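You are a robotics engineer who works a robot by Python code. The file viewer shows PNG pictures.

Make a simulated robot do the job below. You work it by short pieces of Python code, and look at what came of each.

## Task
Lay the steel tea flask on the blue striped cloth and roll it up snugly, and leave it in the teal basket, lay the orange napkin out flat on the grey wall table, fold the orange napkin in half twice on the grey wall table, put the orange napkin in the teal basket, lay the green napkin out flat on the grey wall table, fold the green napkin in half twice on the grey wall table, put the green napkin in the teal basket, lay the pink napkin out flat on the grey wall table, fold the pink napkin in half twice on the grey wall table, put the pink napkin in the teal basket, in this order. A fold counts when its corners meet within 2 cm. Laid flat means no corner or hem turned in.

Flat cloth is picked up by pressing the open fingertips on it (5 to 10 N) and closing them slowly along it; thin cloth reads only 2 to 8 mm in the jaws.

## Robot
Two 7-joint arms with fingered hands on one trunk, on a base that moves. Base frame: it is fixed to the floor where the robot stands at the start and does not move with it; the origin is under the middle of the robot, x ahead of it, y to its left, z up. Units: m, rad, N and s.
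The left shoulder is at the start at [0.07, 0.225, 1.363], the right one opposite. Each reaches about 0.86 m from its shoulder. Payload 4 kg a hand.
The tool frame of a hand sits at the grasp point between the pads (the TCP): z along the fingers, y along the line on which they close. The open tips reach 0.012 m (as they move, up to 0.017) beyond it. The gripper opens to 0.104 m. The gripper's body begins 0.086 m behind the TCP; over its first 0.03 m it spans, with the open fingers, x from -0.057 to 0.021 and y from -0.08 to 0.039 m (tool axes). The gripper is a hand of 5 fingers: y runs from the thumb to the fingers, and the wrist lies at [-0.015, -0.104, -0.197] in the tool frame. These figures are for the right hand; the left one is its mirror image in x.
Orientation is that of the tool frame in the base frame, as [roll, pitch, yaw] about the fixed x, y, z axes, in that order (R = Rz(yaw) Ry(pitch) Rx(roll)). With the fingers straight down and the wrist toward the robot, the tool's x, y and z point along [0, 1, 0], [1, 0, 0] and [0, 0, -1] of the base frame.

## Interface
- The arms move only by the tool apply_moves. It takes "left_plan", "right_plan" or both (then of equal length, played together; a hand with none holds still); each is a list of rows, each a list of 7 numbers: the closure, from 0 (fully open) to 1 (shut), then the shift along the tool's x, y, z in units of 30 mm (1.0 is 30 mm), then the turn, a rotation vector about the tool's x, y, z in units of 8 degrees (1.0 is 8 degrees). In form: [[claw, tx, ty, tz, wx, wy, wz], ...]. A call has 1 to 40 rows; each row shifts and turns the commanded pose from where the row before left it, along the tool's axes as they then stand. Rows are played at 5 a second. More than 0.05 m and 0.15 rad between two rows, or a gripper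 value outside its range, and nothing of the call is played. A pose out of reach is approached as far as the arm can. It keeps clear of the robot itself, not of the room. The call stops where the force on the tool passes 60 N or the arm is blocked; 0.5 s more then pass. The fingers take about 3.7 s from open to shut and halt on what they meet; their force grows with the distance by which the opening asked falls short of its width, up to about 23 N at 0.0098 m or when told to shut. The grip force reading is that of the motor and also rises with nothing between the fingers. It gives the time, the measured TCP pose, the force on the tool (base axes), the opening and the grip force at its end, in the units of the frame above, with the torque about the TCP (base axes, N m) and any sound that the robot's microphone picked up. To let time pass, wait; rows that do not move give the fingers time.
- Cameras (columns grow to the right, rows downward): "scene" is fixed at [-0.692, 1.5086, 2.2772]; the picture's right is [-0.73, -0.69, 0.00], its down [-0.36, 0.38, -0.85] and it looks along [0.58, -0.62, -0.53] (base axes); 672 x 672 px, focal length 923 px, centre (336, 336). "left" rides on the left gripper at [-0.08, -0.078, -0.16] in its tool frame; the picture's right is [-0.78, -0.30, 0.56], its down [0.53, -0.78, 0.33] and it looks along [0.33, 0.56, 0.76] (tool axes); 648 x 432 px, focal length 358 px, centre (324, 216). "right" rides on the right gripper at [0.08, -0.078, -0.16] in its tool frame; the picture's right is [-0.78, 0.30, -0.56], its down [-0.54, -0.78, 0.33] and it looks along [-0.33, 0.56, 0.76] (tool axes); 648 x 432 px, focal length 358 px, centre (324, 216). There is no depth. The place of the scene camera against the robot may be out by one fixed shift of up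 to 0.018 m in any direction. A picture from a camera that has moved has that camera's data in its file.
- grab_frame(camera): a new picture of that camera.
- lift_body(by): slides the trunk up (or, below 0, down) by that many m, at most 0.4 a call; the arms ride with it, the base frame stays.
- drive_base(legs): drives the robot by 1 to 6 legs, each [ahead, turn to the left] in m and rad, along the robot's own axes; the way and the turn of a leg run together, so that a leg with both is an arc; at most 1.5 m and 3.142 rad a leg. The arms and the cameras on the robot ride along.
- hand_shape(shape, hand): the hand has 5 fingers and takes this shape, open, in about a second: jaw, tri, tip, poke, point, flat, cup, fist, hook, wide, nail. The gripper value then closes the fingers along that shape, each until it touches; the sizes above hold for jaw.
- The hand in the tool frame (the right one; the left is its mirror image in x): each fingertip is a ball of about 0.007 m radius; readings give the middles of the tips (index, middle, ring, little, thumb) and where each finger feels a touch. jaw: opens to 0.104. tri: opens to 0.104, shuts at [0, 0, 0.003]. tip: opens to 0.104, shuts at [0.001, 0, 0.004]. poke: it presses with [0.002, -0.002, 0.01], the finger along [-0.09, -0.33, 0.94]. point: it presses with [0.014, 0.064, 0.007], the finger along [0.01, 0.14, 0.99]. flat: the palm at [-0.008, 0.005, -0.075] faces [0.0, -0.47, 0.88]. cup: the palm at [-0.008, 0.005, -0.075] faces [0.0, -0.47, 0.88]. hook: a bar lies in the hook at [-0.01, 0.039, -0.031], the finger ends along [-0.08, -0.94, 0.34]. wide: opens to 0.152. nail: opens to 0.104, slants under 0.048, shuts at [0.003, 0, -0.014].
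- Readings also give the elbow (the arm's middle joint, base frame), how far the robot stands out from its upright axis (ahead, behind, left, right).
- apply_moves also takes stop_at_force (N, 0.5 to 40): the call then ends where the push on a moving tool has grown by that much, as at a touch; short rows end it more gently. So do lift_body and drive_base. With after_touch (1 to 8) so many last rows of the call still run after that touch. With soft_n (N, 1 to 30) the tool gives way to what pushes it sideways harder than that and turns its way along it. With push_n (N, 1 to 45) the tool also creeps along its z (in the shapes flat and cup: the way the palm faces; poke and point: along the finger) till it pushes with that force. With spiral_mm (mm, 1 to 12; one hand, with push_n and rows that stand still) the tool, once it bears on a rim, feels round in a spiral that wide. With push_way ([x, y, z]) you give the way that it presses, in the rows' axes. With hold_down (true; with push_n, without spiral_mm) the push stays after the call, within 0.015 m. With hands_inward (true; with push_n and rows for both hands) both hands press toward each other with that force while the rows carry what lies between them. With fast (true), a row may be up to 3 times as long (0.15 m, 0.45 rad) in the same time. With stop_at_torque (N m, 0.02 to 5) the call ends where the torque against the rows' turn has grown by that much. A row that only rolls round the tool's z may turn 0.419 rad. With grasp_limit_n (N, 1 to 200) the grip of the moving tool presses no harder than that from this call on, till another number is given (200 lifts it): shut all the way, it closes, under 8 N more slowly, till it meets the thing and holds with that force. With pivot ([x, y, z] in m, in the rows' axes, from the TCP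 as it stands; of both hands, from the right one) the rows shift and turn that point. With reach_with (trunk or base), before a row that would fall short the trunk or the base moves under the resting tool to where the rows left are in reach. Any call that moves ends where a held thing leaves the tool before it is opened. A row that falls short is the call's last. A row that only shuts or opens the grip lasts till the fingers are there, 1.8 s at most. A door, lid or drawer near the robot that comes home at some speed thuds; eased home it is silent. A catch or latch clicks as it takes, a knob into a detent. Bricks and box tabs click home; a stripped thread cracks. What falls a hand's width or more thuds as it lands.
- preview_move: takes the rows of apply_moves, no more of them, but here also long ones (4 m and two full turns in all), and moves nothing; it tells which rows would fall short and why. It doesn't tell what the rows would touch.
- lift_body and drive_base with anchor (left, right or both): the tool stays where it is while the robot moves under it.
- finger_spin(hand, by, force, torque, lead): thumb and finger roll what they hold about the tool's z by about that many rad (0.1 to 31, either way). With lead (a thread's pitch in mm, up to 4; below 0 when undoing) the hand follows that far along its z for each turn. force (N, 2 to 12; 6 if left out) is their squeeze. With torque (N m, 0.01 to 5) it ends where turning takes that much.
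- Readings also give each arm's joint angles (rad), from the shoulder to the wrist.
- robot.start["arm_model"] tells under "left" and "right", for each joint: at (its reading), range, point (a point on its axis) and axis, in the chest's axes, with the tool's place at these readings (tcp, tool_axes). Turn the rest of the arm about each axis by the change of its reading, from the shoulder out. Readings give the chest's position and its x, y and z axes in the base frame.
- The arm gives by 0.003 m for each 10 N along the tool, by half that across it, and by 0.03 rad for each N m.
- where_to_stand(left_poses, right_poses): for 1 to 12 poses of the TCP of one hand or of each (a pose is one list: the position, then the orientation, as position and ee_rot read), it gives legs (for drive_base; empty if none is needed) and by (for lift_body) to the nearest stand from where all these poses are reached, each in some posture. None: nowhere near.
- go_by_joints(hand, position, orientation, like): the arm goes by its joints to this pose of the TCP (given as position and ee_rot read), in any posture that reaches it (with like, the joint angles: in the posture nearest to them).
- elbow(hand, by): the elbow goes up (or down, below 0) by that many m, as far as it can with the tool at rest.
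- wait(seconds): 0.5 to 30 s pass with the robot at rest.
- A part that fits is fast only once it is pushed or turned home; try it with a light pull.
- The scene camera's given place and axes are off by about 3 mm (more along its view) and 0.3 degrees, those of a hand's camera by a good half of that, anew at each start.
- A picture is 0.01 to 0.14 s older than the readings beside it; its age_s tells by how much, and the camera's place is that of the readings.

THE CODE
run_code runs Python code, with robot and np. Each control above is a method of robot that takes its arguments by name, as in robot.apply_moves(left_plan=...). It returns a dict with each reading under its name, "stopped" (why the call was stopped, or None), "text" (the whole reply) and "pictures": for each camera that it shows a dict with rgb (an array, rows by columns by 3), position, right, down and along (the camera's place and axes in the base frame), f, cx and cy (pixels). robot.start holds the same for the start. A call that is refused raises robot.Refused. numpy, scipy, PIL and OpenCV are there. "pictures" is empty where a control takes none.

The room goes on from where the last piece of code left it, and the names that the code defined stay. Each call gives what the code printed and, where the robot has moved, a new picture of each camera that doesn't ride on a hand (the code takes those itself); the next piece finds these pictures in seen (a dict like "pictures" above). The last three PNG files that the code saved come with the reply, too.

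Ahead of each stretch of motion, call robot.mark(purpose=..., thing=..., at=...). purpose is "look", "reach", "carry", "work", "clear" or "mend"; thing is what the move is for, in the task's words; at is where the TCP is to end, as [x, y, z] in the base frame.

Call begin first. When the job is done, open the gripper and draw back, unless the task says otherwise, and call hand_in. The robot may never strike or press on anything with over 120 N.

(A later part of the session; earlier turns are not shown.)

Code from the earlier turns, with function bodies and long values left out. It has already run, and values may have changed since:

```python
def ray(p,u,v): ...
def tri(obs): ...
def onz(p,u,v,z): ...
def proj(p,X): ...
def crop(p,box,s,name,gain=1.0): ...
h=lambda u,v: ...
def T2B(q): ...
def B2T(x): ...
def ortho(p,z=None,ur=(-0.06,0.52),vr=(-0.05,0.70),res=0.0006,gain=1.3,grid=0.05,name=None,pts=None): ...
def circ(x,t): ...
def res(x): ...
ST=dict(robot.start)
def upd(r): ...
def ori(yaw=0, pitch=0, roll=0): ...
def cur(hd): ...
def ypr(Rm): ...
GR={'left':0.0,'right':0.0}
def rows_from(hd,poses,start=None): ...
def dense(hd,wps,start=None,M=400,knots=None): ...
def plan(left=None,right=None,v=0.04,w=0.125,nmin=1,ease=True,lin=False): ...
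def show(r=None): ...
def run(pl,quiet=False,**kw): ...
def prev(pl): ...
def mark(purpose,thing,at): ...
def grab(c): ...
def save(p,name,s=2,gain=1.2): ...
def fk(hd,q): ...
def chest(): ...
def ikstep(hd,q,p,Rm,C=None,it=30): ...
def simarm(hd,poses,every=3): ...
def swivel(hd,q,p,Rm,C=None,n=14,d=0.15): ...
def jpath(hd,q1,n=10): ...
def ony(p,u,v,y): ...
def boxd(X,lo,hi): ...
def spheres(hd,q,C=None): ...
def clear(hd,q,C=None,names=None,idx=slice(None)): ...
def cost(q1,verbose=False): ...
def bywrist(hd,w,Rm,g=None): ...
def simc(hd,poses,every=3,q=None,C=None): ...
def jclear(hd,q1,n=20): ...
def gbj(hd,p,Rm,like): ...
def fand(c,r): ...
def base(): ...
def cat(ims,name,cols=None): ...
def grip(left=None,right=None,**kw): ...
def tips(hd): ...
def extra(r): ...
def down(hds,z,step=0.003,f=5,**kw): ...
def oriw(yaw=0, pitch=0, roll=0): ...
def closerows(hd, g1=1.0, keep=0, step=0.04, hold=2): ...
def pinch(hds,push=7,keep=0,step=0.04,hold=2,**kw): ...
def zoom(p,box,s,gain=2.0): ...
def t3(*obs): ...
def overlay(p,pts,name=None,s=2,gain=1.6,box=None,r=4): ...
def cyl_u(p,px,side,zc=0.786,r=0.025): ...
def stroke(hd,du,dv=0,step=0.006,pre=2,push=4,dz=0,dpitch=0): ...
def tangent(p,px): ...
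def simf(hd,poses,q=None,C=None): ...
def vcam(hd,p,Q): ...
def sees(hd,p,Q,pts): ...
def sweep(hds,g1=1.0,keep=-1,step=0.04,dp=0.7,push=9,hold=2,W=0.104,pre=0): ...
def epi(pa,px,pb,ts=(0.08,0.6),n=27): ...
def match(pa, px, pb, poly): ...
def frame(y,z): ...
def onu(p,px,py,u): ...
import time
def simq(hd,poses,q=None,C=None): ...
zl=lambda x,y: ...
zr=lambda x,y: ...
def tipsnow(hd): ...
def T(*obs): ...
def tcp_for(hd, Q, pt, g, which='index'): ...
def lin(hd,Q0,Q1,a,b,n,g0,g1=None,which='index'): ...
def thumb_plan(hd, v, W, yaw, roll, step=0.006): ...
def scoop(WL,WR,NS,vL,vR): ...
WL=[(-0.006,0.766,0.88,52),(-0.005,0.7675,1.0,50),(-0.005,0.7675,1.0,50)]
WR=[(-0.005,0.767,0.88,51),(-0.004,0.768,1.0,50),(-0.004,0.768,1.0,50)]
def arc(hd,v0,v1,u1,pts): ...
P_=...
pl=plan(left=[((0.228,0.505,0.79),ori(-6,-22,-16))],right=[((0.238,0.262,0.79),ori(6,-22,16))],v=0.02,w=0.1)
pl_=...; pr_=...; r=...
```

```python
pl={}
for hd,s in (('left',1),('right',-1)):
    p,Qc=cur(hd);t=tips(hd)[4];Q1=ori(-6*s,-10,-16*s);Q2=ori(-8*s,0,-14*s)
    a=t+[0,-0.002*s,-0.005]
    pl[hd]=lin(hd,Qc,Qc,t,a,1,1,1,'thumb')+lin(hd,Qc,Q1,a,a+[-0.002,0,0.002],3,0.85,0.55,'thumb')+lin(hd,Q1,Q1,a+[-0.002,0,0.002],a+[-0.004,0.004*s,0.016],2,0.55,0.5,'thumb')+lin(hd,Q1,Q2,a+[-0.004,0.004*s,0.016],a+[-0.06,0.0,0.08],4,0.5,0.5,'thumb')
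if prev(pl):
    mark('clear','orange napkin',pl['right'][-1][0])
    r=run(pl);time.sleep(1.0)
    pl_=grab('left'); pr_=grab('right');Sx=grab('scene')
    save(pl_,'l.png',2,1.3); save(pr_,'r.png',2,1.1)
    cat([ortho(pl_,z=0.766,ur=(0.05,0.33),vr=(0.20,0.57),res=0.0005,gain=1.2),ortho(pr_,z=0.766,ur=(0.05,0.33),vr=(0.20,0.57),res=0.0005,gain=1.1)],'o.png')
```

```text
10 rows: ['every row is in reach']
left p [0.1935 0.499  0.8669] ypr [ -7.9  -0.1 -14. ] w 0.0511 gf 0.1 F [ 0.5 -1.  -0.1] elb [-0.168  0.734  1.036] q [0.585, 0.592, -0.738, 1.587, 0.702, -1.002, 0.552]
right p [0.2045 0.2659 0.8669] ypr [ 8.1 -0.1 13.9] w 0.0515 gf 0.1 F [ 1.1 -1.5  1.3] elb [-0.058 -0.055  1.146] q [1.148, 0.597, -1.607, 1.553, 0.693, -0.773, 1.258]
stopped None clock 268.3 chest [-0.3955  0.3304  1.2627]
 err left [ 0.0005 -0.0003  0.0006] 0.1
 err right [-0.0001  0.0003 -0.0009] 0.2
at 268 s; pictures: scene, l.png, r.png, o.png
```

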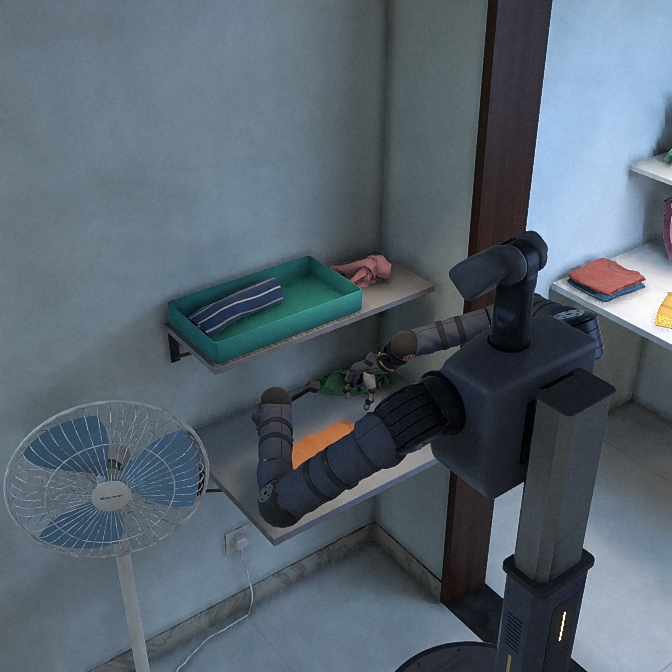

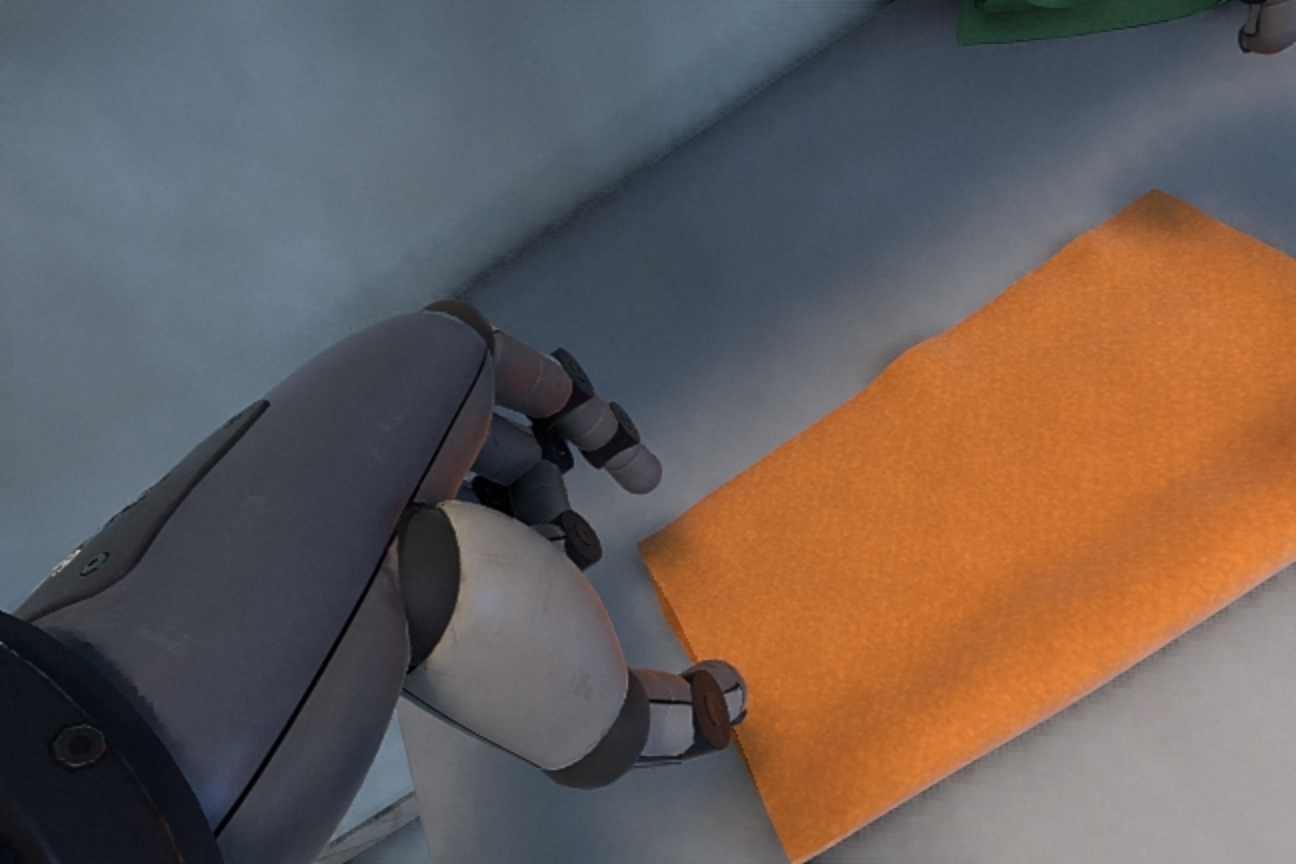

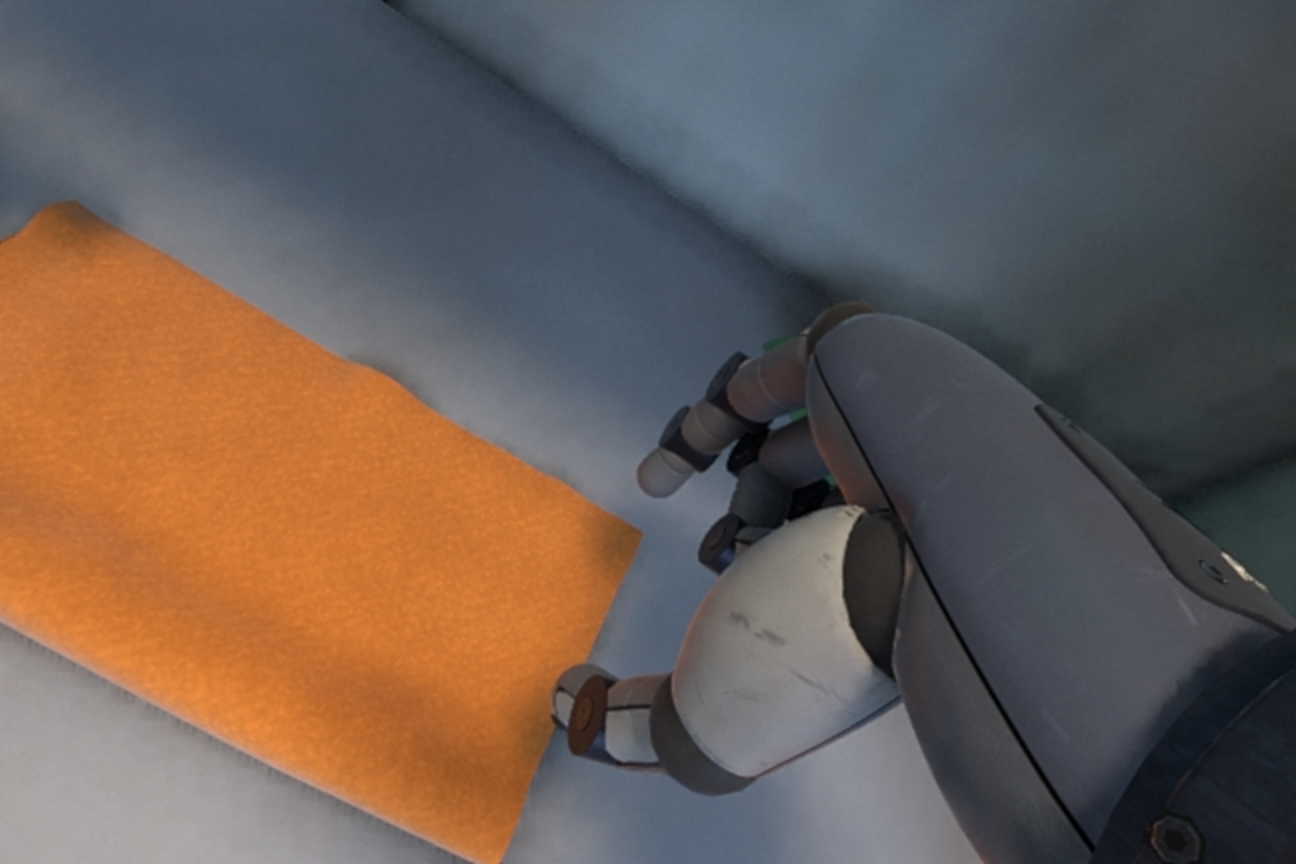

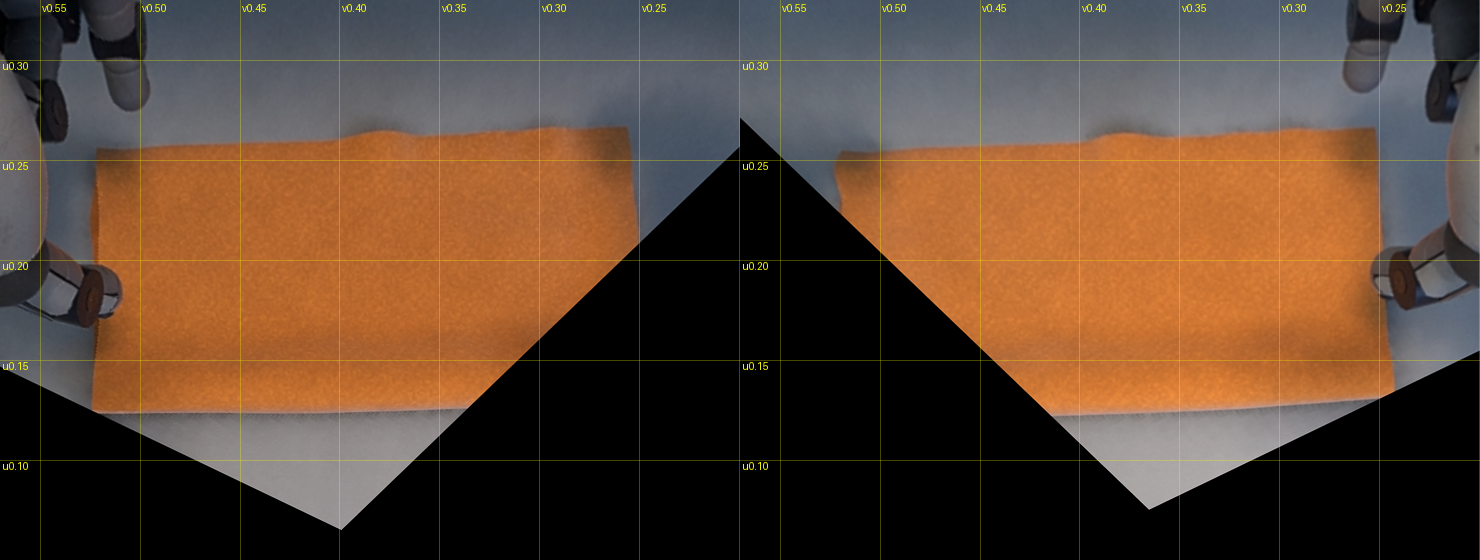

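```python
print('top corners',t3((pl_,638,546),(pr_,52,203)),t3((pl_,1156,188),(pr_,642,533)))
F1={'left':pl_,'right':pr_}
g=0.68;pl={}
W={}
for hd,s,i0 in (('left',1,np.array([0.21,0.475,0.7695])),('right',-1,np.array([0.217,0.295,0.7695]))):
    Q=ori(-10*s,-9,-14*s);W[hd]=(Q,i0)
pl=plan(**{hd:[(tcp_for(hd,Q,i0+[0,0,0.008],g),Q,g)] for hd,(Q,i0) in W.items()},v=0.025)
for hd,(Q,i0) in W.items():
    e=i0+[-0.010,0,0]
    pl[hd]+=lin(hd,Q,Q,i0+[0,0,0.008],i0,2,g)+lin(hd,Q,Q,i0,i0,1,g)+lin(hd,Q,Q,i0,e,3,g)+lin(hd,Q,Q,e,e,1,g)
print(B2T(vcam('left',*pl['left'][-1][:2])['position']),B2T(vcam('right',*pl['right'][-1][:2])['position']))
if prev(pl):
    mark('work','orange napkin',pl['right'][-1][0])
    r=run(pl);print(tips('left')[0],tips('right')[0])
    pl_=grab('left'); pr_=grab('right')
    cat([ortho(pl_,z=0.766,ur=(0.05,0.33),vr=(0.20,0.57),res=0.0005,gain=1.2),ortho(pr_,z=0.766,ur=(0.05,0.33),vr=(0.20,0.57),res=0.0005,gain=1.1)],'o.png')
```

```text
top corners (array([0.2492, 0.5204, 0.771 ]), array([0.0027, 0.0027])) (array([0.2689, 0.2524, 0.761 ]), array([0.0003, 0.0003]))
[0.1203 0.4538 0.9611] [0.1273 0.3162 0.9611]
12 rows: ['every row is in reach']
left p [0.1778 0.4812 0.7765] ypr [-10.1  -8.9 -13.9] w 0.0312 gf 0.0 F [ 2.  -0.2  0.6] elb [-0.157  0.699  1.019] q [0.588, 0.473, -0.817, 1.316, 0.782, -0.942, 0.382]
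right p [0.1842 0.2888 0.7769] ypr [10.  -9.1 14.2] w 0.035 gf 0.1 F [ 2.9 -2.8 -0.7] elb [-0.049 -0.009  1.113] q [1.073, 0.438, -1.684, 1.276, 0.899, -0.654, 1.052]
stopped None clock 271.0 chest [-0.3959  0.3304  1.2616]
 err left [-0.0001  0.0005 -0.    ] 0.2
 err right [-0.0006 -0.0005  0.0004] 0.2
[0.2013 0.4759 0.7687] [0.2063 0.2964 0.7696]
at 271 s; pictures: scene, o.png
```

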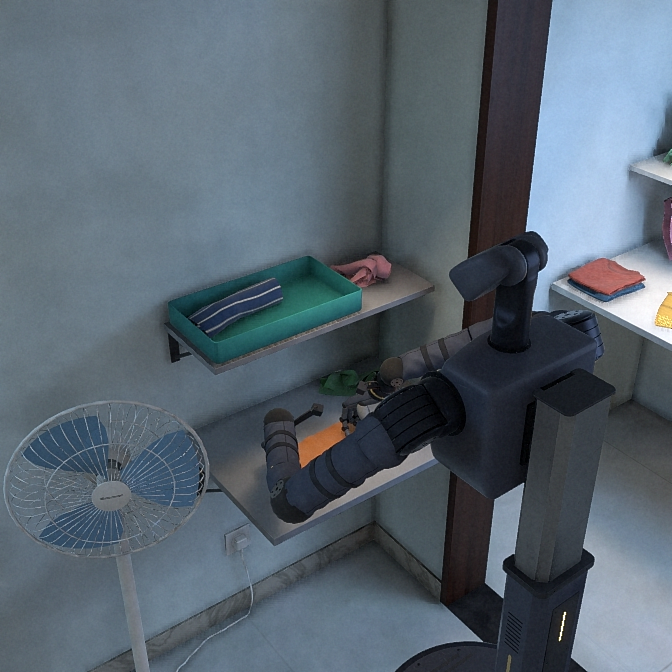

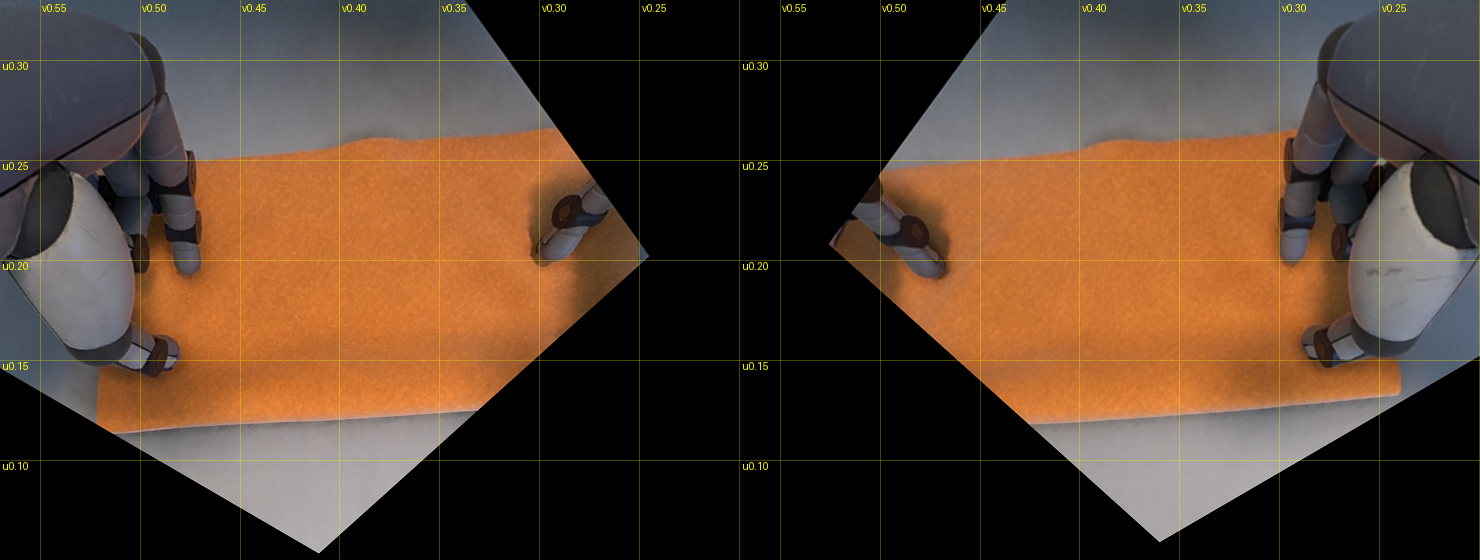

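```python
def fold2_path(hd,c0,ax,L,tilt,g0=0.42,rel=25):
    # c0: middle of the end that is taken; ax: unit vector from that end to the other; thumb stands L in from the hem
    yaw=np.degrees(np.arctan2(-ax[1],-ax[0]));s=1 if hd=='left' else -1
    th=np.r_[c0+ax*L,0.770];Q=ori(yaw,0.5,tilt*s)
    p0=tcp_for(hd,Q,th,g0,'thumb');p1=tcp_for(hd,Q,th,1,'thumb')
    return yaw,Q,p0,p1
for hd,c0,ax in (('left',np.array([0.199,0.247]),np.array([-0.07,0.9975])),('right',np.array([0.181,0.521]),np.array([0.07,-0.9975]))):
  for tilt in (10,25):
    yaw,Q,p0,p1=fold2_path(hd,c0,ax,0.05,tilt);s=1 if hd=='left' else -1;a3=np.r_[ax,0]
    pc,Qc=cur(hd)
    W_=[(pc+[0,0,0.04],Qc),((pc+p0)/2+[0,0,0.06],ori(yaw/2,0,tilt*s/2)),(p0+[0,0,0.02],Q),(p0,Q),(p1,Q),(p1+a3*0.03+[0,0,0.05],ori(yaw,8,tilt*s)),(p1+a3*0.09+[0,0,0.075],ori(yaw,16,tilt*s)),(p1+a3*0.18+[0,0,0.015],ori(yaw,28,tilt*s)),(p1+a3*0.22+[0,0,0.03],ori(yaw,28,tilt*s))]
    pl=plan(**{hd:W_},v=0.03)
    Qs,e,elb,mn=simq(hd,pl[hd]);print(hd,tilt,round(yaw),round(e,4),np.round(elb,2),mn);print(np.round(Qs[::5],2));simf(hd,pl[hd])
```

```text
left 10 -86 0.0002 [-0.13  0.69  1.04] {'wall': 0.211, 'back': 0.193, 'shelf': 0.045, 'basket': 0.068, 'table': -0.011, 'fan': 0.029}
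[[ 0.61  0.48 -0.81  1.32  0.8  -0.97  0.38]
 [ 0.72  0.39 -0.97  1.42  0.69 -0.99  0.15]
 [ 0.87  0.14 -1.13  1.08  1.03 -0.84 -0.55]
 [ 0.85  0.14 -1.07  0.91  1.38 -0.87 -1.2 ]
 [ 0.71  0.39 -0.8   0.98  1.8  -1.05 -1.66]]
fan 0.04
left 25 -86 0.0002 [-0.16  0.72  1.04] {'wall': 0.21, 'back': 0.194, 'shelf': 0.076, 'basket': 0.095, 'table': -0.009, 'fan': 0.019}
[[ 0.61  0.48 -0.81  1.32  0.8  -0.97  0.38]
 [ 0.71  0.41 -0.98  1.47  0.59 -1.01  0.23]
 [ 0.82  0.23 -1.2   1.3   0.65 -0.8  -0.21]
 [ 0.86  0.19 -1.35  1.06  1.11 -0.54 -0.91]
 [ 0.76  0.54 -1.08  1.28  1.85 -0.67 -1.67]
 [ 0.64  0.56 -0.83  0.92  2.19 -1.06 -2.23]]
fan 0.037
right 10 94 1.2895 [-0.61  0.24  1.15] {'wall': 0.08, 'back': 0.187, 'shelf': 0.056, 'basket': 0.078, 'table': -0.003, 'fan': 0.183}
[[ 1.1   0.44 -1.68  1.28  0.94 -0.67  1.03]
 [ 1.22  0.3  -1.77  1.33  0.88 -0.68  0.76]
 [ 1.25  0.   -1.87  0.98  1.44 -0.48 -0.18]
 [ 1.06 -0.4  -1.38  0.03  1.99 -0.84 -1.77]
 [-1.15 -0.4  -2.57  0.03 -2.86 -2.01  3.  ]
 [-1.15 -0.4  -2.57  0.03 -2.86 -2.01  3.  ]]
fan 0.236
right 25 94 0.0001 [-0.1  -0.01  1.06] {'wall': 0.029, 'back': 0.187, 'shelf': 0.066, 'basket': 0.089, 'table': -0.009, 'fan': 0.183}
[[ 1.1   0.44 -1.68  1.28  0.94 -0.67  1.03]
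 [ 1.22  0.31 -1.78  1.37  0.77 -0.75  0.87]
 [ 1.27  0.06 -1.93  1.18  0.79 -0.54  0.46]
 [ 1.12 -0.15 -1.97  0.72  1.82 -0.29 -1.06]
 [ 1.06  0.35 -1.57  1.18  2.03 -0.45 -1.56]
 [ 0.8   0.4  -1.13  0.78  2.37 -0.98 -2.3 ]]
fan 0.232
at 271 s; pictures: none, as the robot has not moved
```

```python
c0=np.array([0.203,0.2465]);ax=np.array([-0.07,0.9975]);TILT=18
yaw,Q,p0,p1=fold2_path('left',c0,ax,0.052,TILT,0.5)
pc,Qc=cur('left');pr0,Qr0=cur('right')
pl=plan(left=[(pc+[0,0,0.035],Qc,0.6),((0.175,0.42,0.835),ori(-40,-2,2),0.5),((0.19,0.33,0.83),ori(-72,0,13),0.5),(p0+[0,0,0.03],Q,0.5)],
        right=[(pr0+[-0.005,-0.005,0.035],Qr0,0.6),((0.12,0.20,0.85),ori(25,0,14),0.5),((0.075,0.145,0.865),ori(38,8,12),0.5),((0.06,0.13,0.87),ori(42,10,10),0.5)],v=0.03)
for hd in pl:
    Qs,e,elb,mn=simq(hd,pl[hd]);print(hd,np.round(Qs[-1],2),e,np.round(elb,2),mn)
def mutual(pl):
    q={hd:ST[hd+'_joint angles'] for hd in('left','right')};m=9;n=len(next(iter(pl.values())))
    for i in range(n):
        S_={}
        for hd in q:
            if hd in pl:q[hd]=ikstep(hd,q[hd],*pl[hd][i][:2])[0]
            S_[hd]=spheres(hd,q[hd],None)[:2]
        D=np.linalg.norm(S_['left'][0][:,None]-S_['right'][0][None],axis=2)-S_['left'][1][:,None]-S_['right'][1][None];m=min(m,D.min())
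    print('between arms',round(m,3))
mutual(pl)
if prev(pl):
    mark('reach','orange napkin',p0)
    r=run(pl)
    pl_=grab('left'); pr_=grab('right')
    save(pl_,'l.png',2,1.3); save(pr_,'r.png',2,1.1)
    cat([ortho(pl_,z=0.765,ur=(0.05,0.33),vr=(0.20,0.57),res=0.0005,gain=1.2),ortho(pr_,z=0.765,ur=(0.05,0.33),vr=(0.20,0.57),res=0.0005,gain=1.1)],'o.png')
```

```text
left [ 0.87  0.08 -1.18  0.97  1.16 -0.75 -0.99] 3.7626714826151595e-05 [-0.08  0.57  1.06] {'wall': 0.216, 'back': 0.194, 'shelf': 0.061, 'basket': 0.082, 'table': 0.01, 'fan': 0.092}
right [ 1.32  1.17 -2.01  1.93  1.09 -0.16  0.36] 7.749003639573573e-05 [-0.18 -0.19  1.22] {'wall': 0.062, 'back': 0.189, 'shelf': 0.077, 'basket': 0.099, 'table': 0.009, 'fan': 0.431}
between arms 0.065
15 rows: ['every row is in reach']
left p [0.2006 0.2654 0.8035] ypr [-86.1   0.5  17.7] w 0.0509 gf 0.0 F [-1.6 -0.1  0.6] elb [-0.076  0.577  1.054] q [0.866, 0.096, -1.176, 1.005, 1.136, -0.759, -0.96]
right p [0.0599 0.1301 0.8699] ypr [41.6 10.2  9.7] w 0.0505 gf 0.1 F [ 1.5 -0.6  2.1] elb [-0.183 -0.189  1.213] q [1.262, 1.194, -1.957, 1.953, 0.97, -0.175, 0.45]
stopped None clock 274.5 chest [-0.3957  0.3301  1.2623]
 err left [ 0.0002  0.     -0.0002] 0.3
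 err right [-0.0001  0.0001 -0.0001] 0.6
at 275 s; pictures: scene, l.png, r.png, o.png
```

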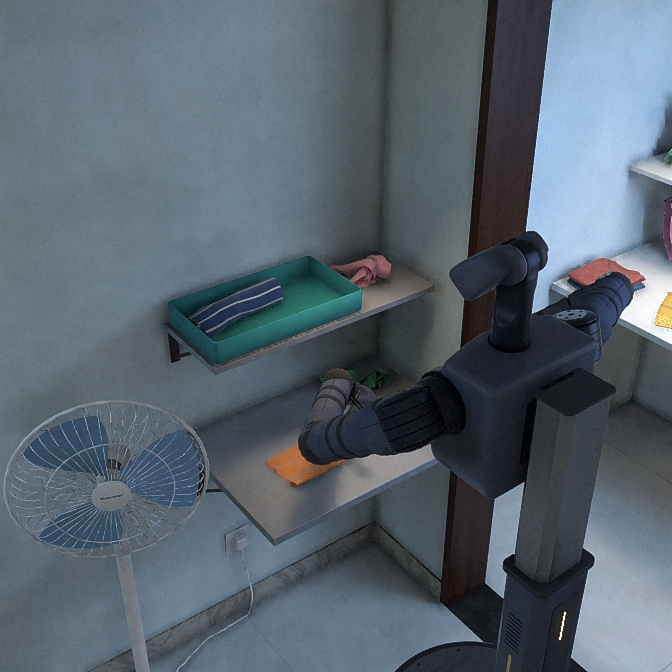

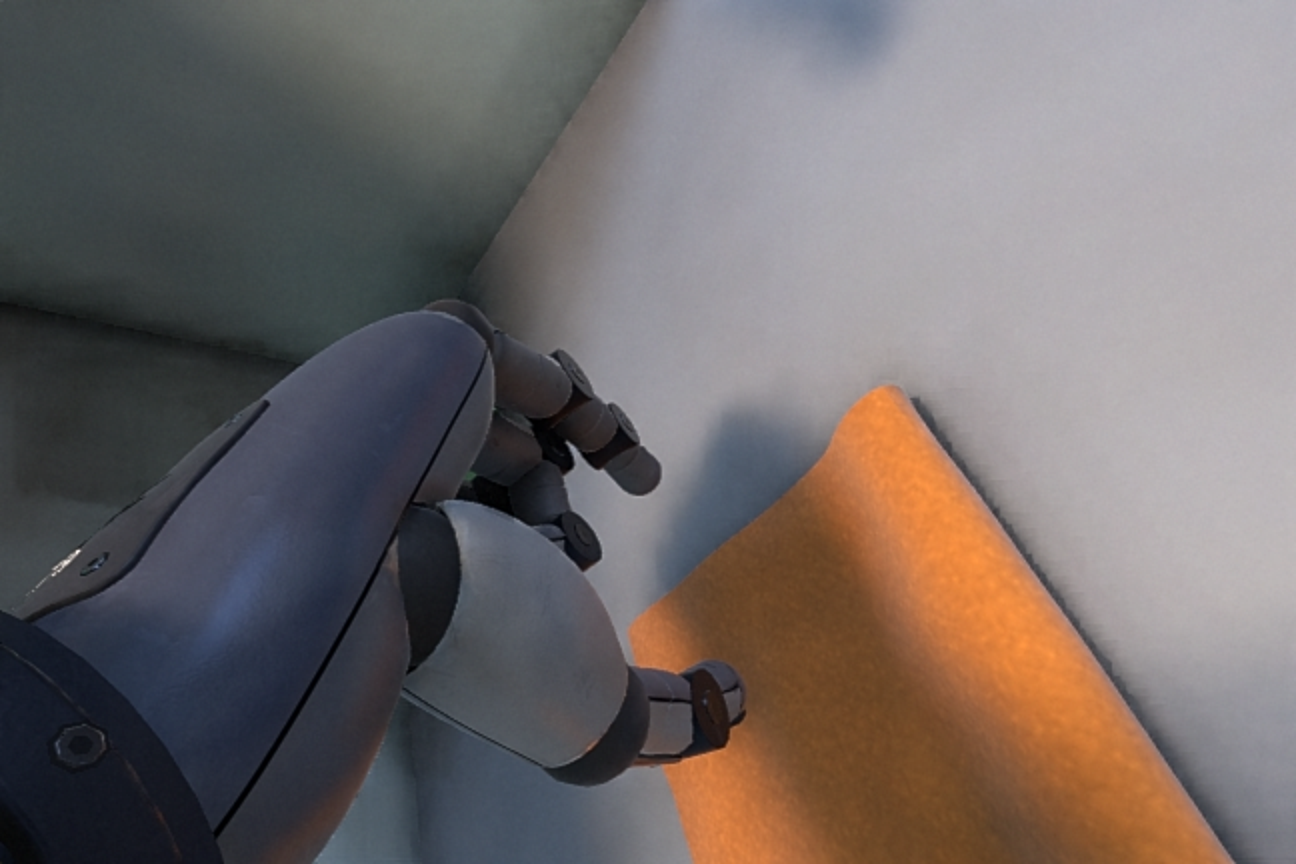

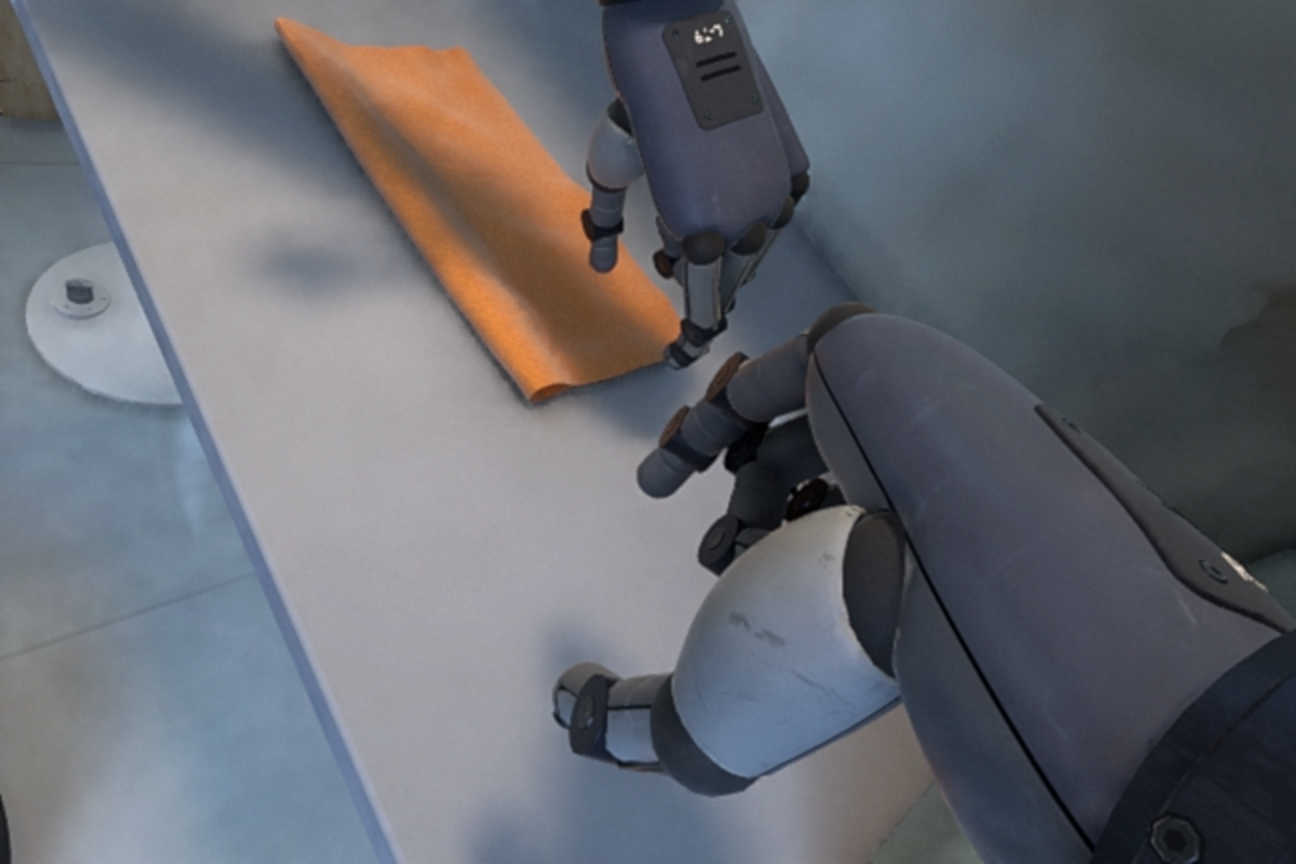

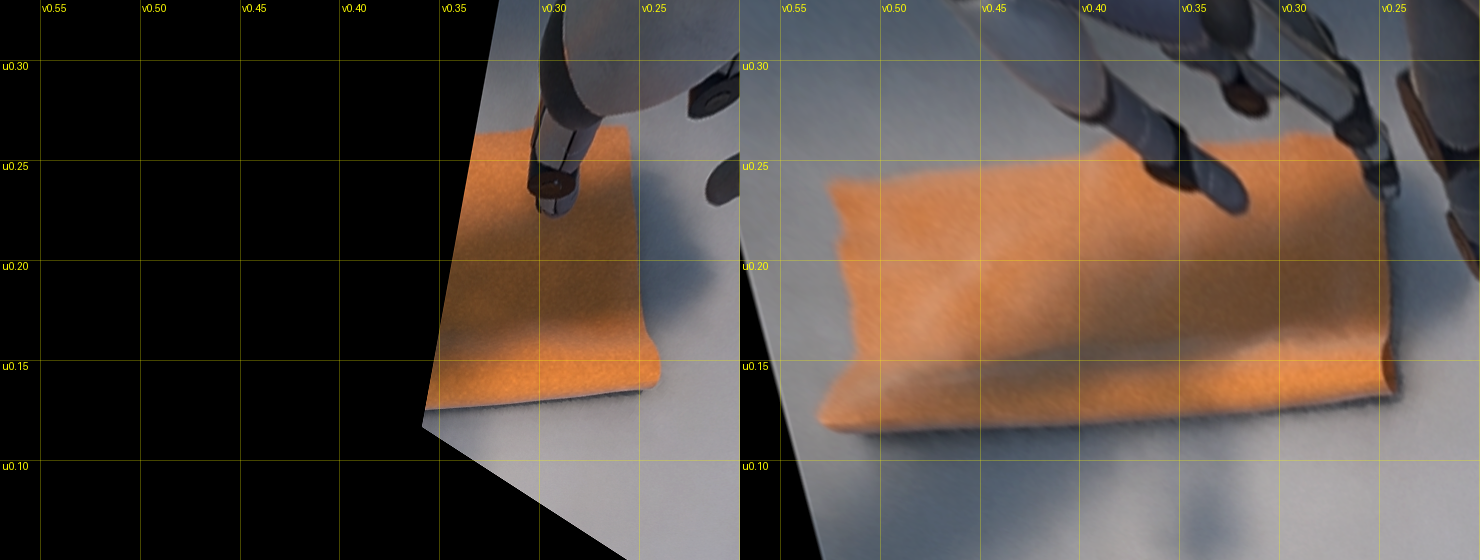

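```python
c0=np.array([0.203,0.2505]);ax=np.array([-0.085,0.9964])
yaw,Q,p0,p1=fold2_path('left',c0,ax,0.053,TILT,0.5)
mark('reach','orange napkin',p1)
r=run(plan(left=[(p0+[0,0,0.002],Q,0.5)],v=0.015),quiet=True)
way=[float(x) for x in cur('left')[1].T@np.array([0,0,-1.0])]
r=grip(left=[0.5]*4,push_n=6,push_way=way,grasp_limit_n=10);extra(r);print(tips('left')[[0,4]])
a=[zoom(grab('right'),(250,120,410,240),5,1.3)]
def sweep2(hd,g1,keep,step=0.05,push=6,hold=0,**kw):
    g0=GR[hd];n=int(np.ceil((g1-g0)/step-1e-6));d=(g1-g0)/n
    rows=[[g0+d*(i+1),0,keep*d*0.104/2/0.03,0,0,0,0] for i in range(n)]+[[g1,0,0,0,0,0,0]]*hold;GR[hd]=g1
    way=[float(x) for x in cur(hd)[1].T@np.array([0,0,-1.0])]
    r=upd(robot.apply_moves(**{hd+'_plan':rows},**(dict(push_n=push,push_way=way) if push else {}),**kw));show();extra(r);print(tips(hd)[[0,4]]);return r
r=sweep2('left',0.8,-1)
a+=[zoom(grab('right'),(250,120,410,240),5,1.3),zoom(grab('left'),(260,170,500,350),3.33,1.6)]
cat(a,'z.png',2)
```

```text
left p [0.2003 0.2704 0.7729] ypr [-85.1   0.4  18.4] w 0.0515 gf 0.1 F [-0.8 -0.8  4.6] elb [-0.083  0.568  1.045] q [0.827, 0.072, -1.175, 0.923, 1.141, -0.693, -1.025]
right p [0.0595 0.1305 0.8701] ypr [41.6 10.2  9.7] w 0.0505 gf 0.0 F [ 1.4 -1.1  1.6] elb [-0.183 -0.189  1.213] q [1.262, 1.192, -1.958, 1.953, 0.97, -0.175, 0.45]
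stopped None clock 276.3 chest [-0.3963  0.3302  1.2623]
['left_mean force: [-1.2, -1.04, 2.74]', 'left_ft_torque: [0.15, -0.19, 0.06]', 'left_shape: tip', 'left_fingertips: [[-0.0009, 0.0323, 0.0048], [0.0086, -0.0032, -0.0476], [0.0247, -0.0066, -0.0543], [0.0374, -0.0085, -0.0616], [0.0004, -0.034, 0.0025]]', 'left_touch: [-, -, -, -, [-0.0039, -0.0384, 0.0125]]', 'right_mean force: [1.25, -1.3, 1.7]', 'right_ft_torque: [-0.29, 0.43, 0.43]', 'right_shape: tip', 'right_fingertips: [[0.0004, 0.0328, 0.0041], [-0.0089, -0.0044, -0.0473], [-0.0251, -0.0066, -0.0562], [-0.0366, -0.0085, -0.0615], [0.0003, -0.0335, 0.0031]]']
[[0.2036 0.2383 0.7683]
 [0.1986 0.3044 0.7704]]
left p [0.1985 0.2841 0.7712] ypr [-85.1   0.7  18.5] w 0.0173 gf 2.7 F [-0.4 -1.   5.9] elb [-0.087  0.582  1.042] q [0.813, 0.112, -1.166, 0.96, 1.154, -0.695, -1.04]
right p [0.0593 0.1303 0.8701] ypr [41.6 10.2  9.7] w 0.0505 gf 0.0 F [ 1.7 -1.5  1.9] elb [-0.183 -0.189  1.213] q [1.262, 1.192, -1.958, 1.953, 0.97, -0.175, 0.45]
stopped None clock 278.0 chest [-0.3965  0.3302  1.2623]
['left_ft_torque: [-0.06, -0.3, -0.12]', 'left_shape: tip', 'left_fingertips: [[0.0, 0.0087, 0.0024], [0.0079, -0.0028, -0.0592], [0.0251, -0.0049, -0.0652], [0.0364, -0.0057, -0.0704], [0.0006, -0.0092, -0.0002]]', 'left_touch: [[-0.0039, 0.0089, 0.0101], -, -, -, [-0.0039, -0.0106, 0.01]]', 'right_ft_torque: [-0.05, 0.57, 0.28]', 'right_shape: tip', 'right_fingertips: [[0.0004, 0.0328, 0.0041], [-0.0089, -0.0044, -0.0473], [-0.0251, -0.0066, -0.0562], [-0.0366, -0.0085, -0.0615], [0.0003, -0.0335, 0.0031]]']
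[[0.2    0.2755 0.769 ]
 [0.1982 0.2933 0.7715]]
at 279 s; pictures: scene, z.png
```

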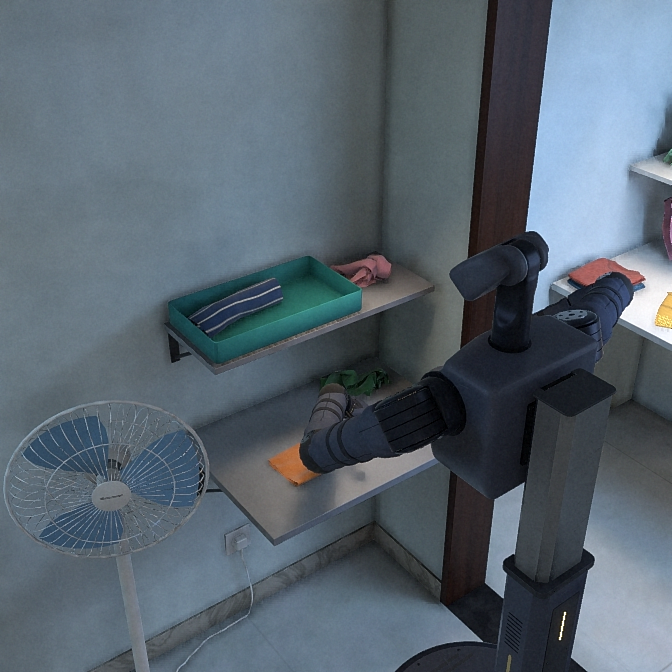

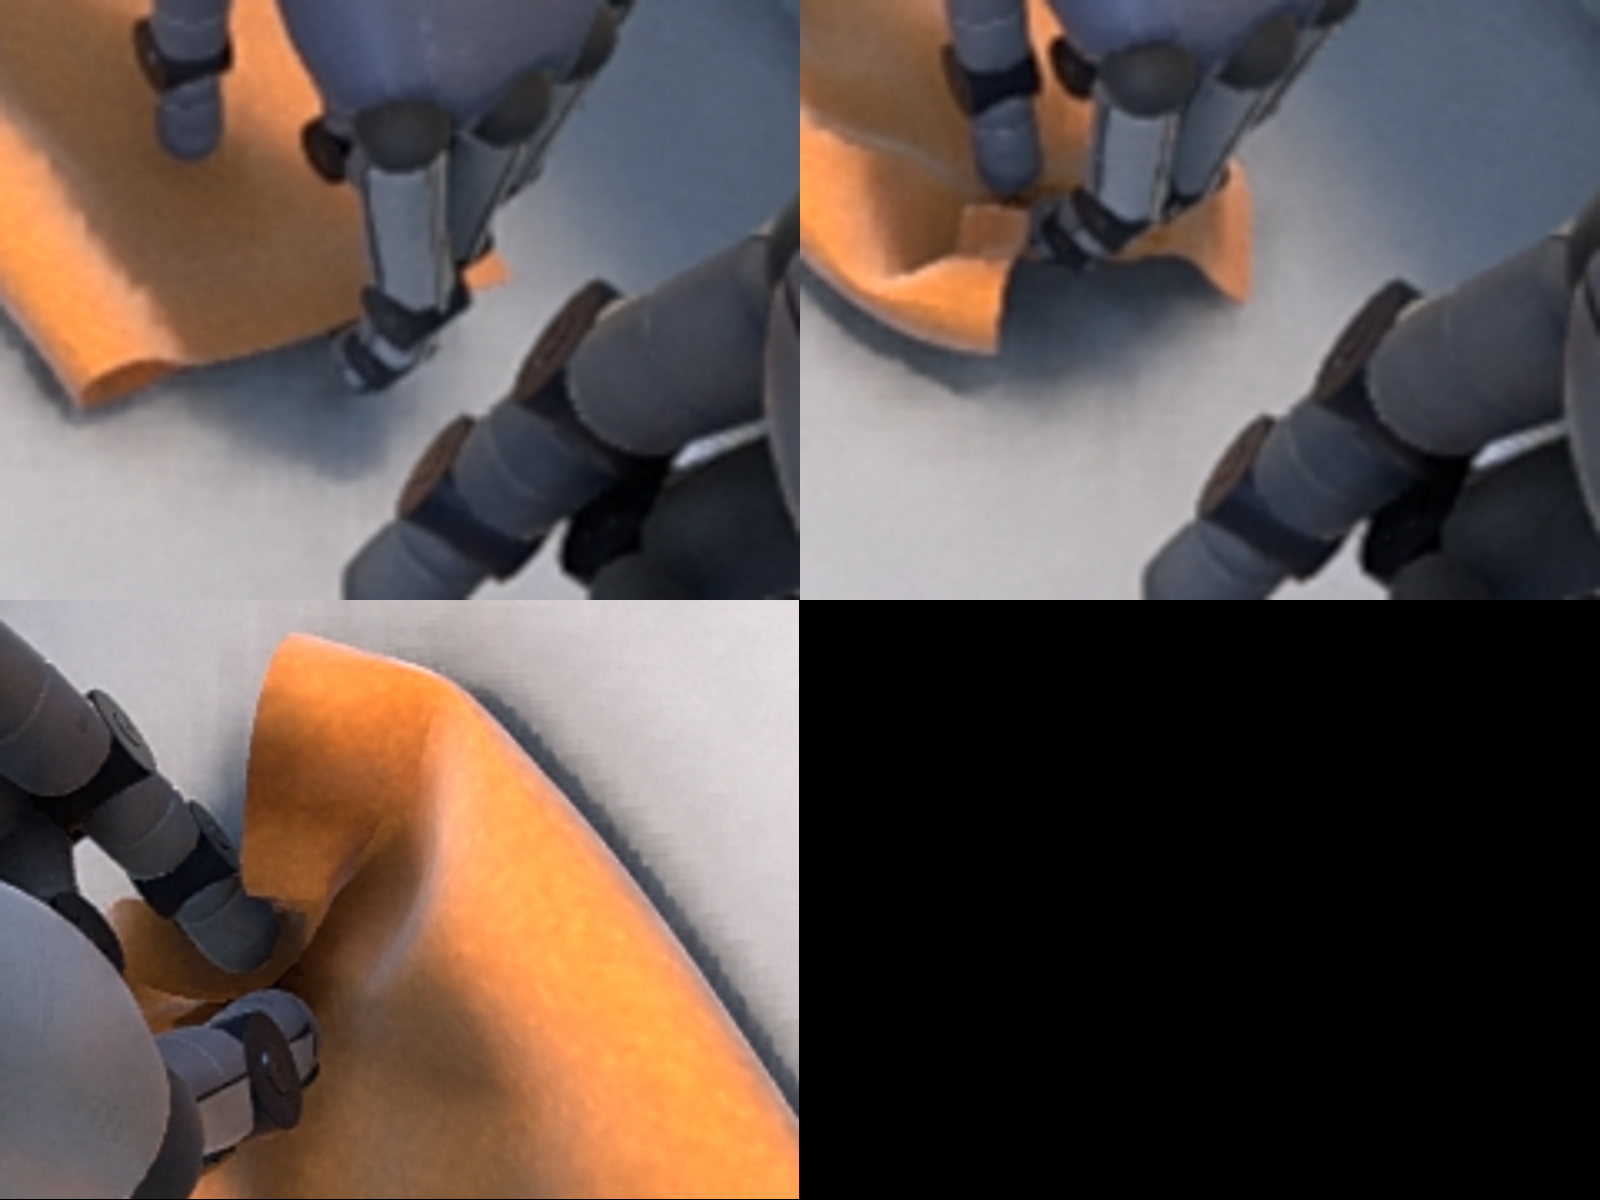

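```python
r=sweep2('left',1.0,0,step=0.07,push=5,hold=3)
pl_=grab('left'); pr_=grab('right')
cat([zoom(pr_,(230,100,390,220),5,1.4),zoom(pl_,(260,170,500,350),3.33,1.6)],'z.png',2)
```

```text
left p [0.199  0.2847 0.7721] ypr [-85.1   0.8  18.5] w 0.0108 gf 10.4 F [ 0.  -1.6  5.4] elb [-0.087  0.582  1.042] q [0.813, 0.113, -1.164, 0.963, 1.154, -0.695, -1.042]
right p [0.0593 0.1303 0.8701] ypr [41.6 10.2  9.7] w 0.0505 gf 0.1 F [ 1.  -1.6  1.8] elb [-0.183 -0.189  1.213] q [1.262, 1.192, -1.958, 1.953, 0.97, -0.175, 0.45]
stopped None clock 280.4 chest [-0.3965  0.3302  1.2623]
['left_mean force: [-0.79, -1.1, 4.99]', 'left_ft_torque: [-0.2, -0.32, -0.12]', 'left_shape: tip', 'left_fingertips: [[-0.0019, 0.0077, 0.0027], [0.0089, -0.0018, -0.0581], [0.025, -0.0051, -0.0668], [0.0364, -0.0057, -0.0704], [-0.001, -0.0072, 0.001]]', 'left_touch: [[-0.0053, 0.0083, 0.0105], -, -, -, -]', 'right_mean force: [0.55, -1.71, 1.96]', 'right_ft_torque: [-0.2, 0.34, 0.3]', 'right_shape: tip', 'right_fingertips: [[0.0004, 0.0328, 0.0041], [-0.0089, -0.0044, -0.0473], [-0.0251, -0.0066, -0.0562], [-0.0366, -0.0085, -0.0615], [0.0003, -0.0335, 0.0031]]']
[[0.1987 0.2769 0.769 ]
 [0.1978 0.2918 0.7707]]
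at 280 s; pictures: scene, z.png
```

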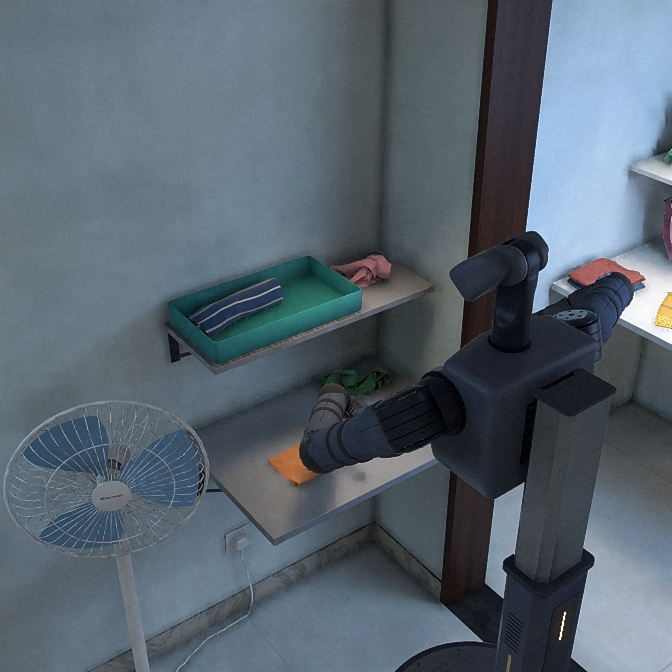

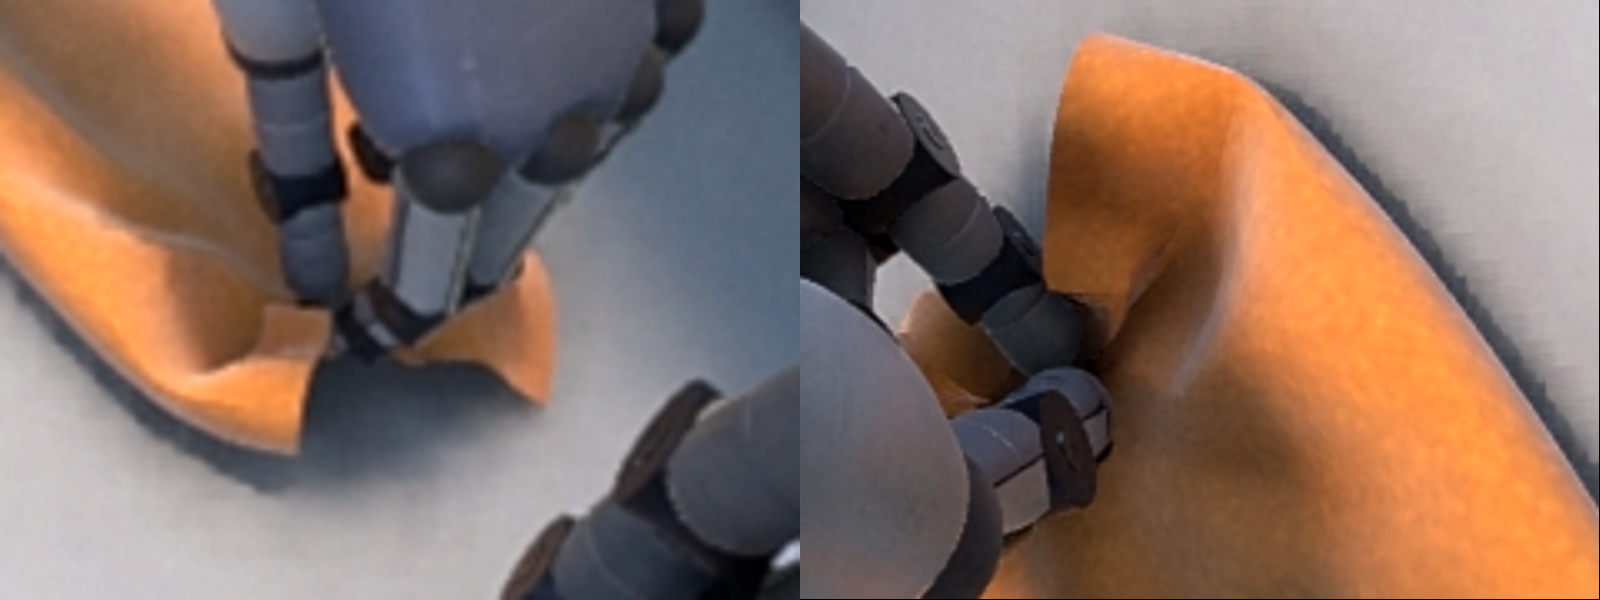

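```python
p,Qc=cur('left');a3=np.r_[ax,0]
pl=plan(left=[(p+a3*0.005+[0,0,0.022],Qc),(p+a3*0.035+[0,0,0.05],ori(yaw,7,TILT)),(p+a3*0.085+[0,0,0.07],ori(yaw,14,TILT))],v=0.018)
if prev(pl):
    mark('work','orange napkin',(0.183,0.465,0.79))
    r=run(pl);time.sleep(0.4)
    pl_=grab('left'); pr_=grab('right');Sx=grab('scene')
    save(pl_,'l.png',2,1.3); zoom(pr_,(120,0,400,220),4,1.2).save('r.png');zoom(Sx,(250,400,370,500),8,1.4).save('z.png')
```

```text
8 rows: ['every row is in reach']
left p [0.1925 0.3591 0.8367] ypr [-85.1  12.1  17.6] w 0.0 gf 1.0 F [-0.9 -1.7  0.2] elb [-0.112  0.672  1.043] q [0.756, 0.386, -0.995, 1.244, 1.463, -0.799, -1.279]
right p [0.0597 0.131  0.8702] ypr [41.6 10.2  9.7] w 0.0505 gf 0.1 F [ 2.2 -0.4  1.9] elb [-0.183 -0.189  1.213] q [1.264, 1.192, -1.958, 1.953, 0.972, -0.175, 0.449]
stopped stopped in row 7 (left hand): the held thing left the tool; the commanded pose is now the measured one clock 282.2 chest [-0.396   0.331   1.2623]
 err left [ 0.0008 -0.0104 -0.0054] 2.0
at 282 s; pictures: scene, l.png, r.png, z.png
```

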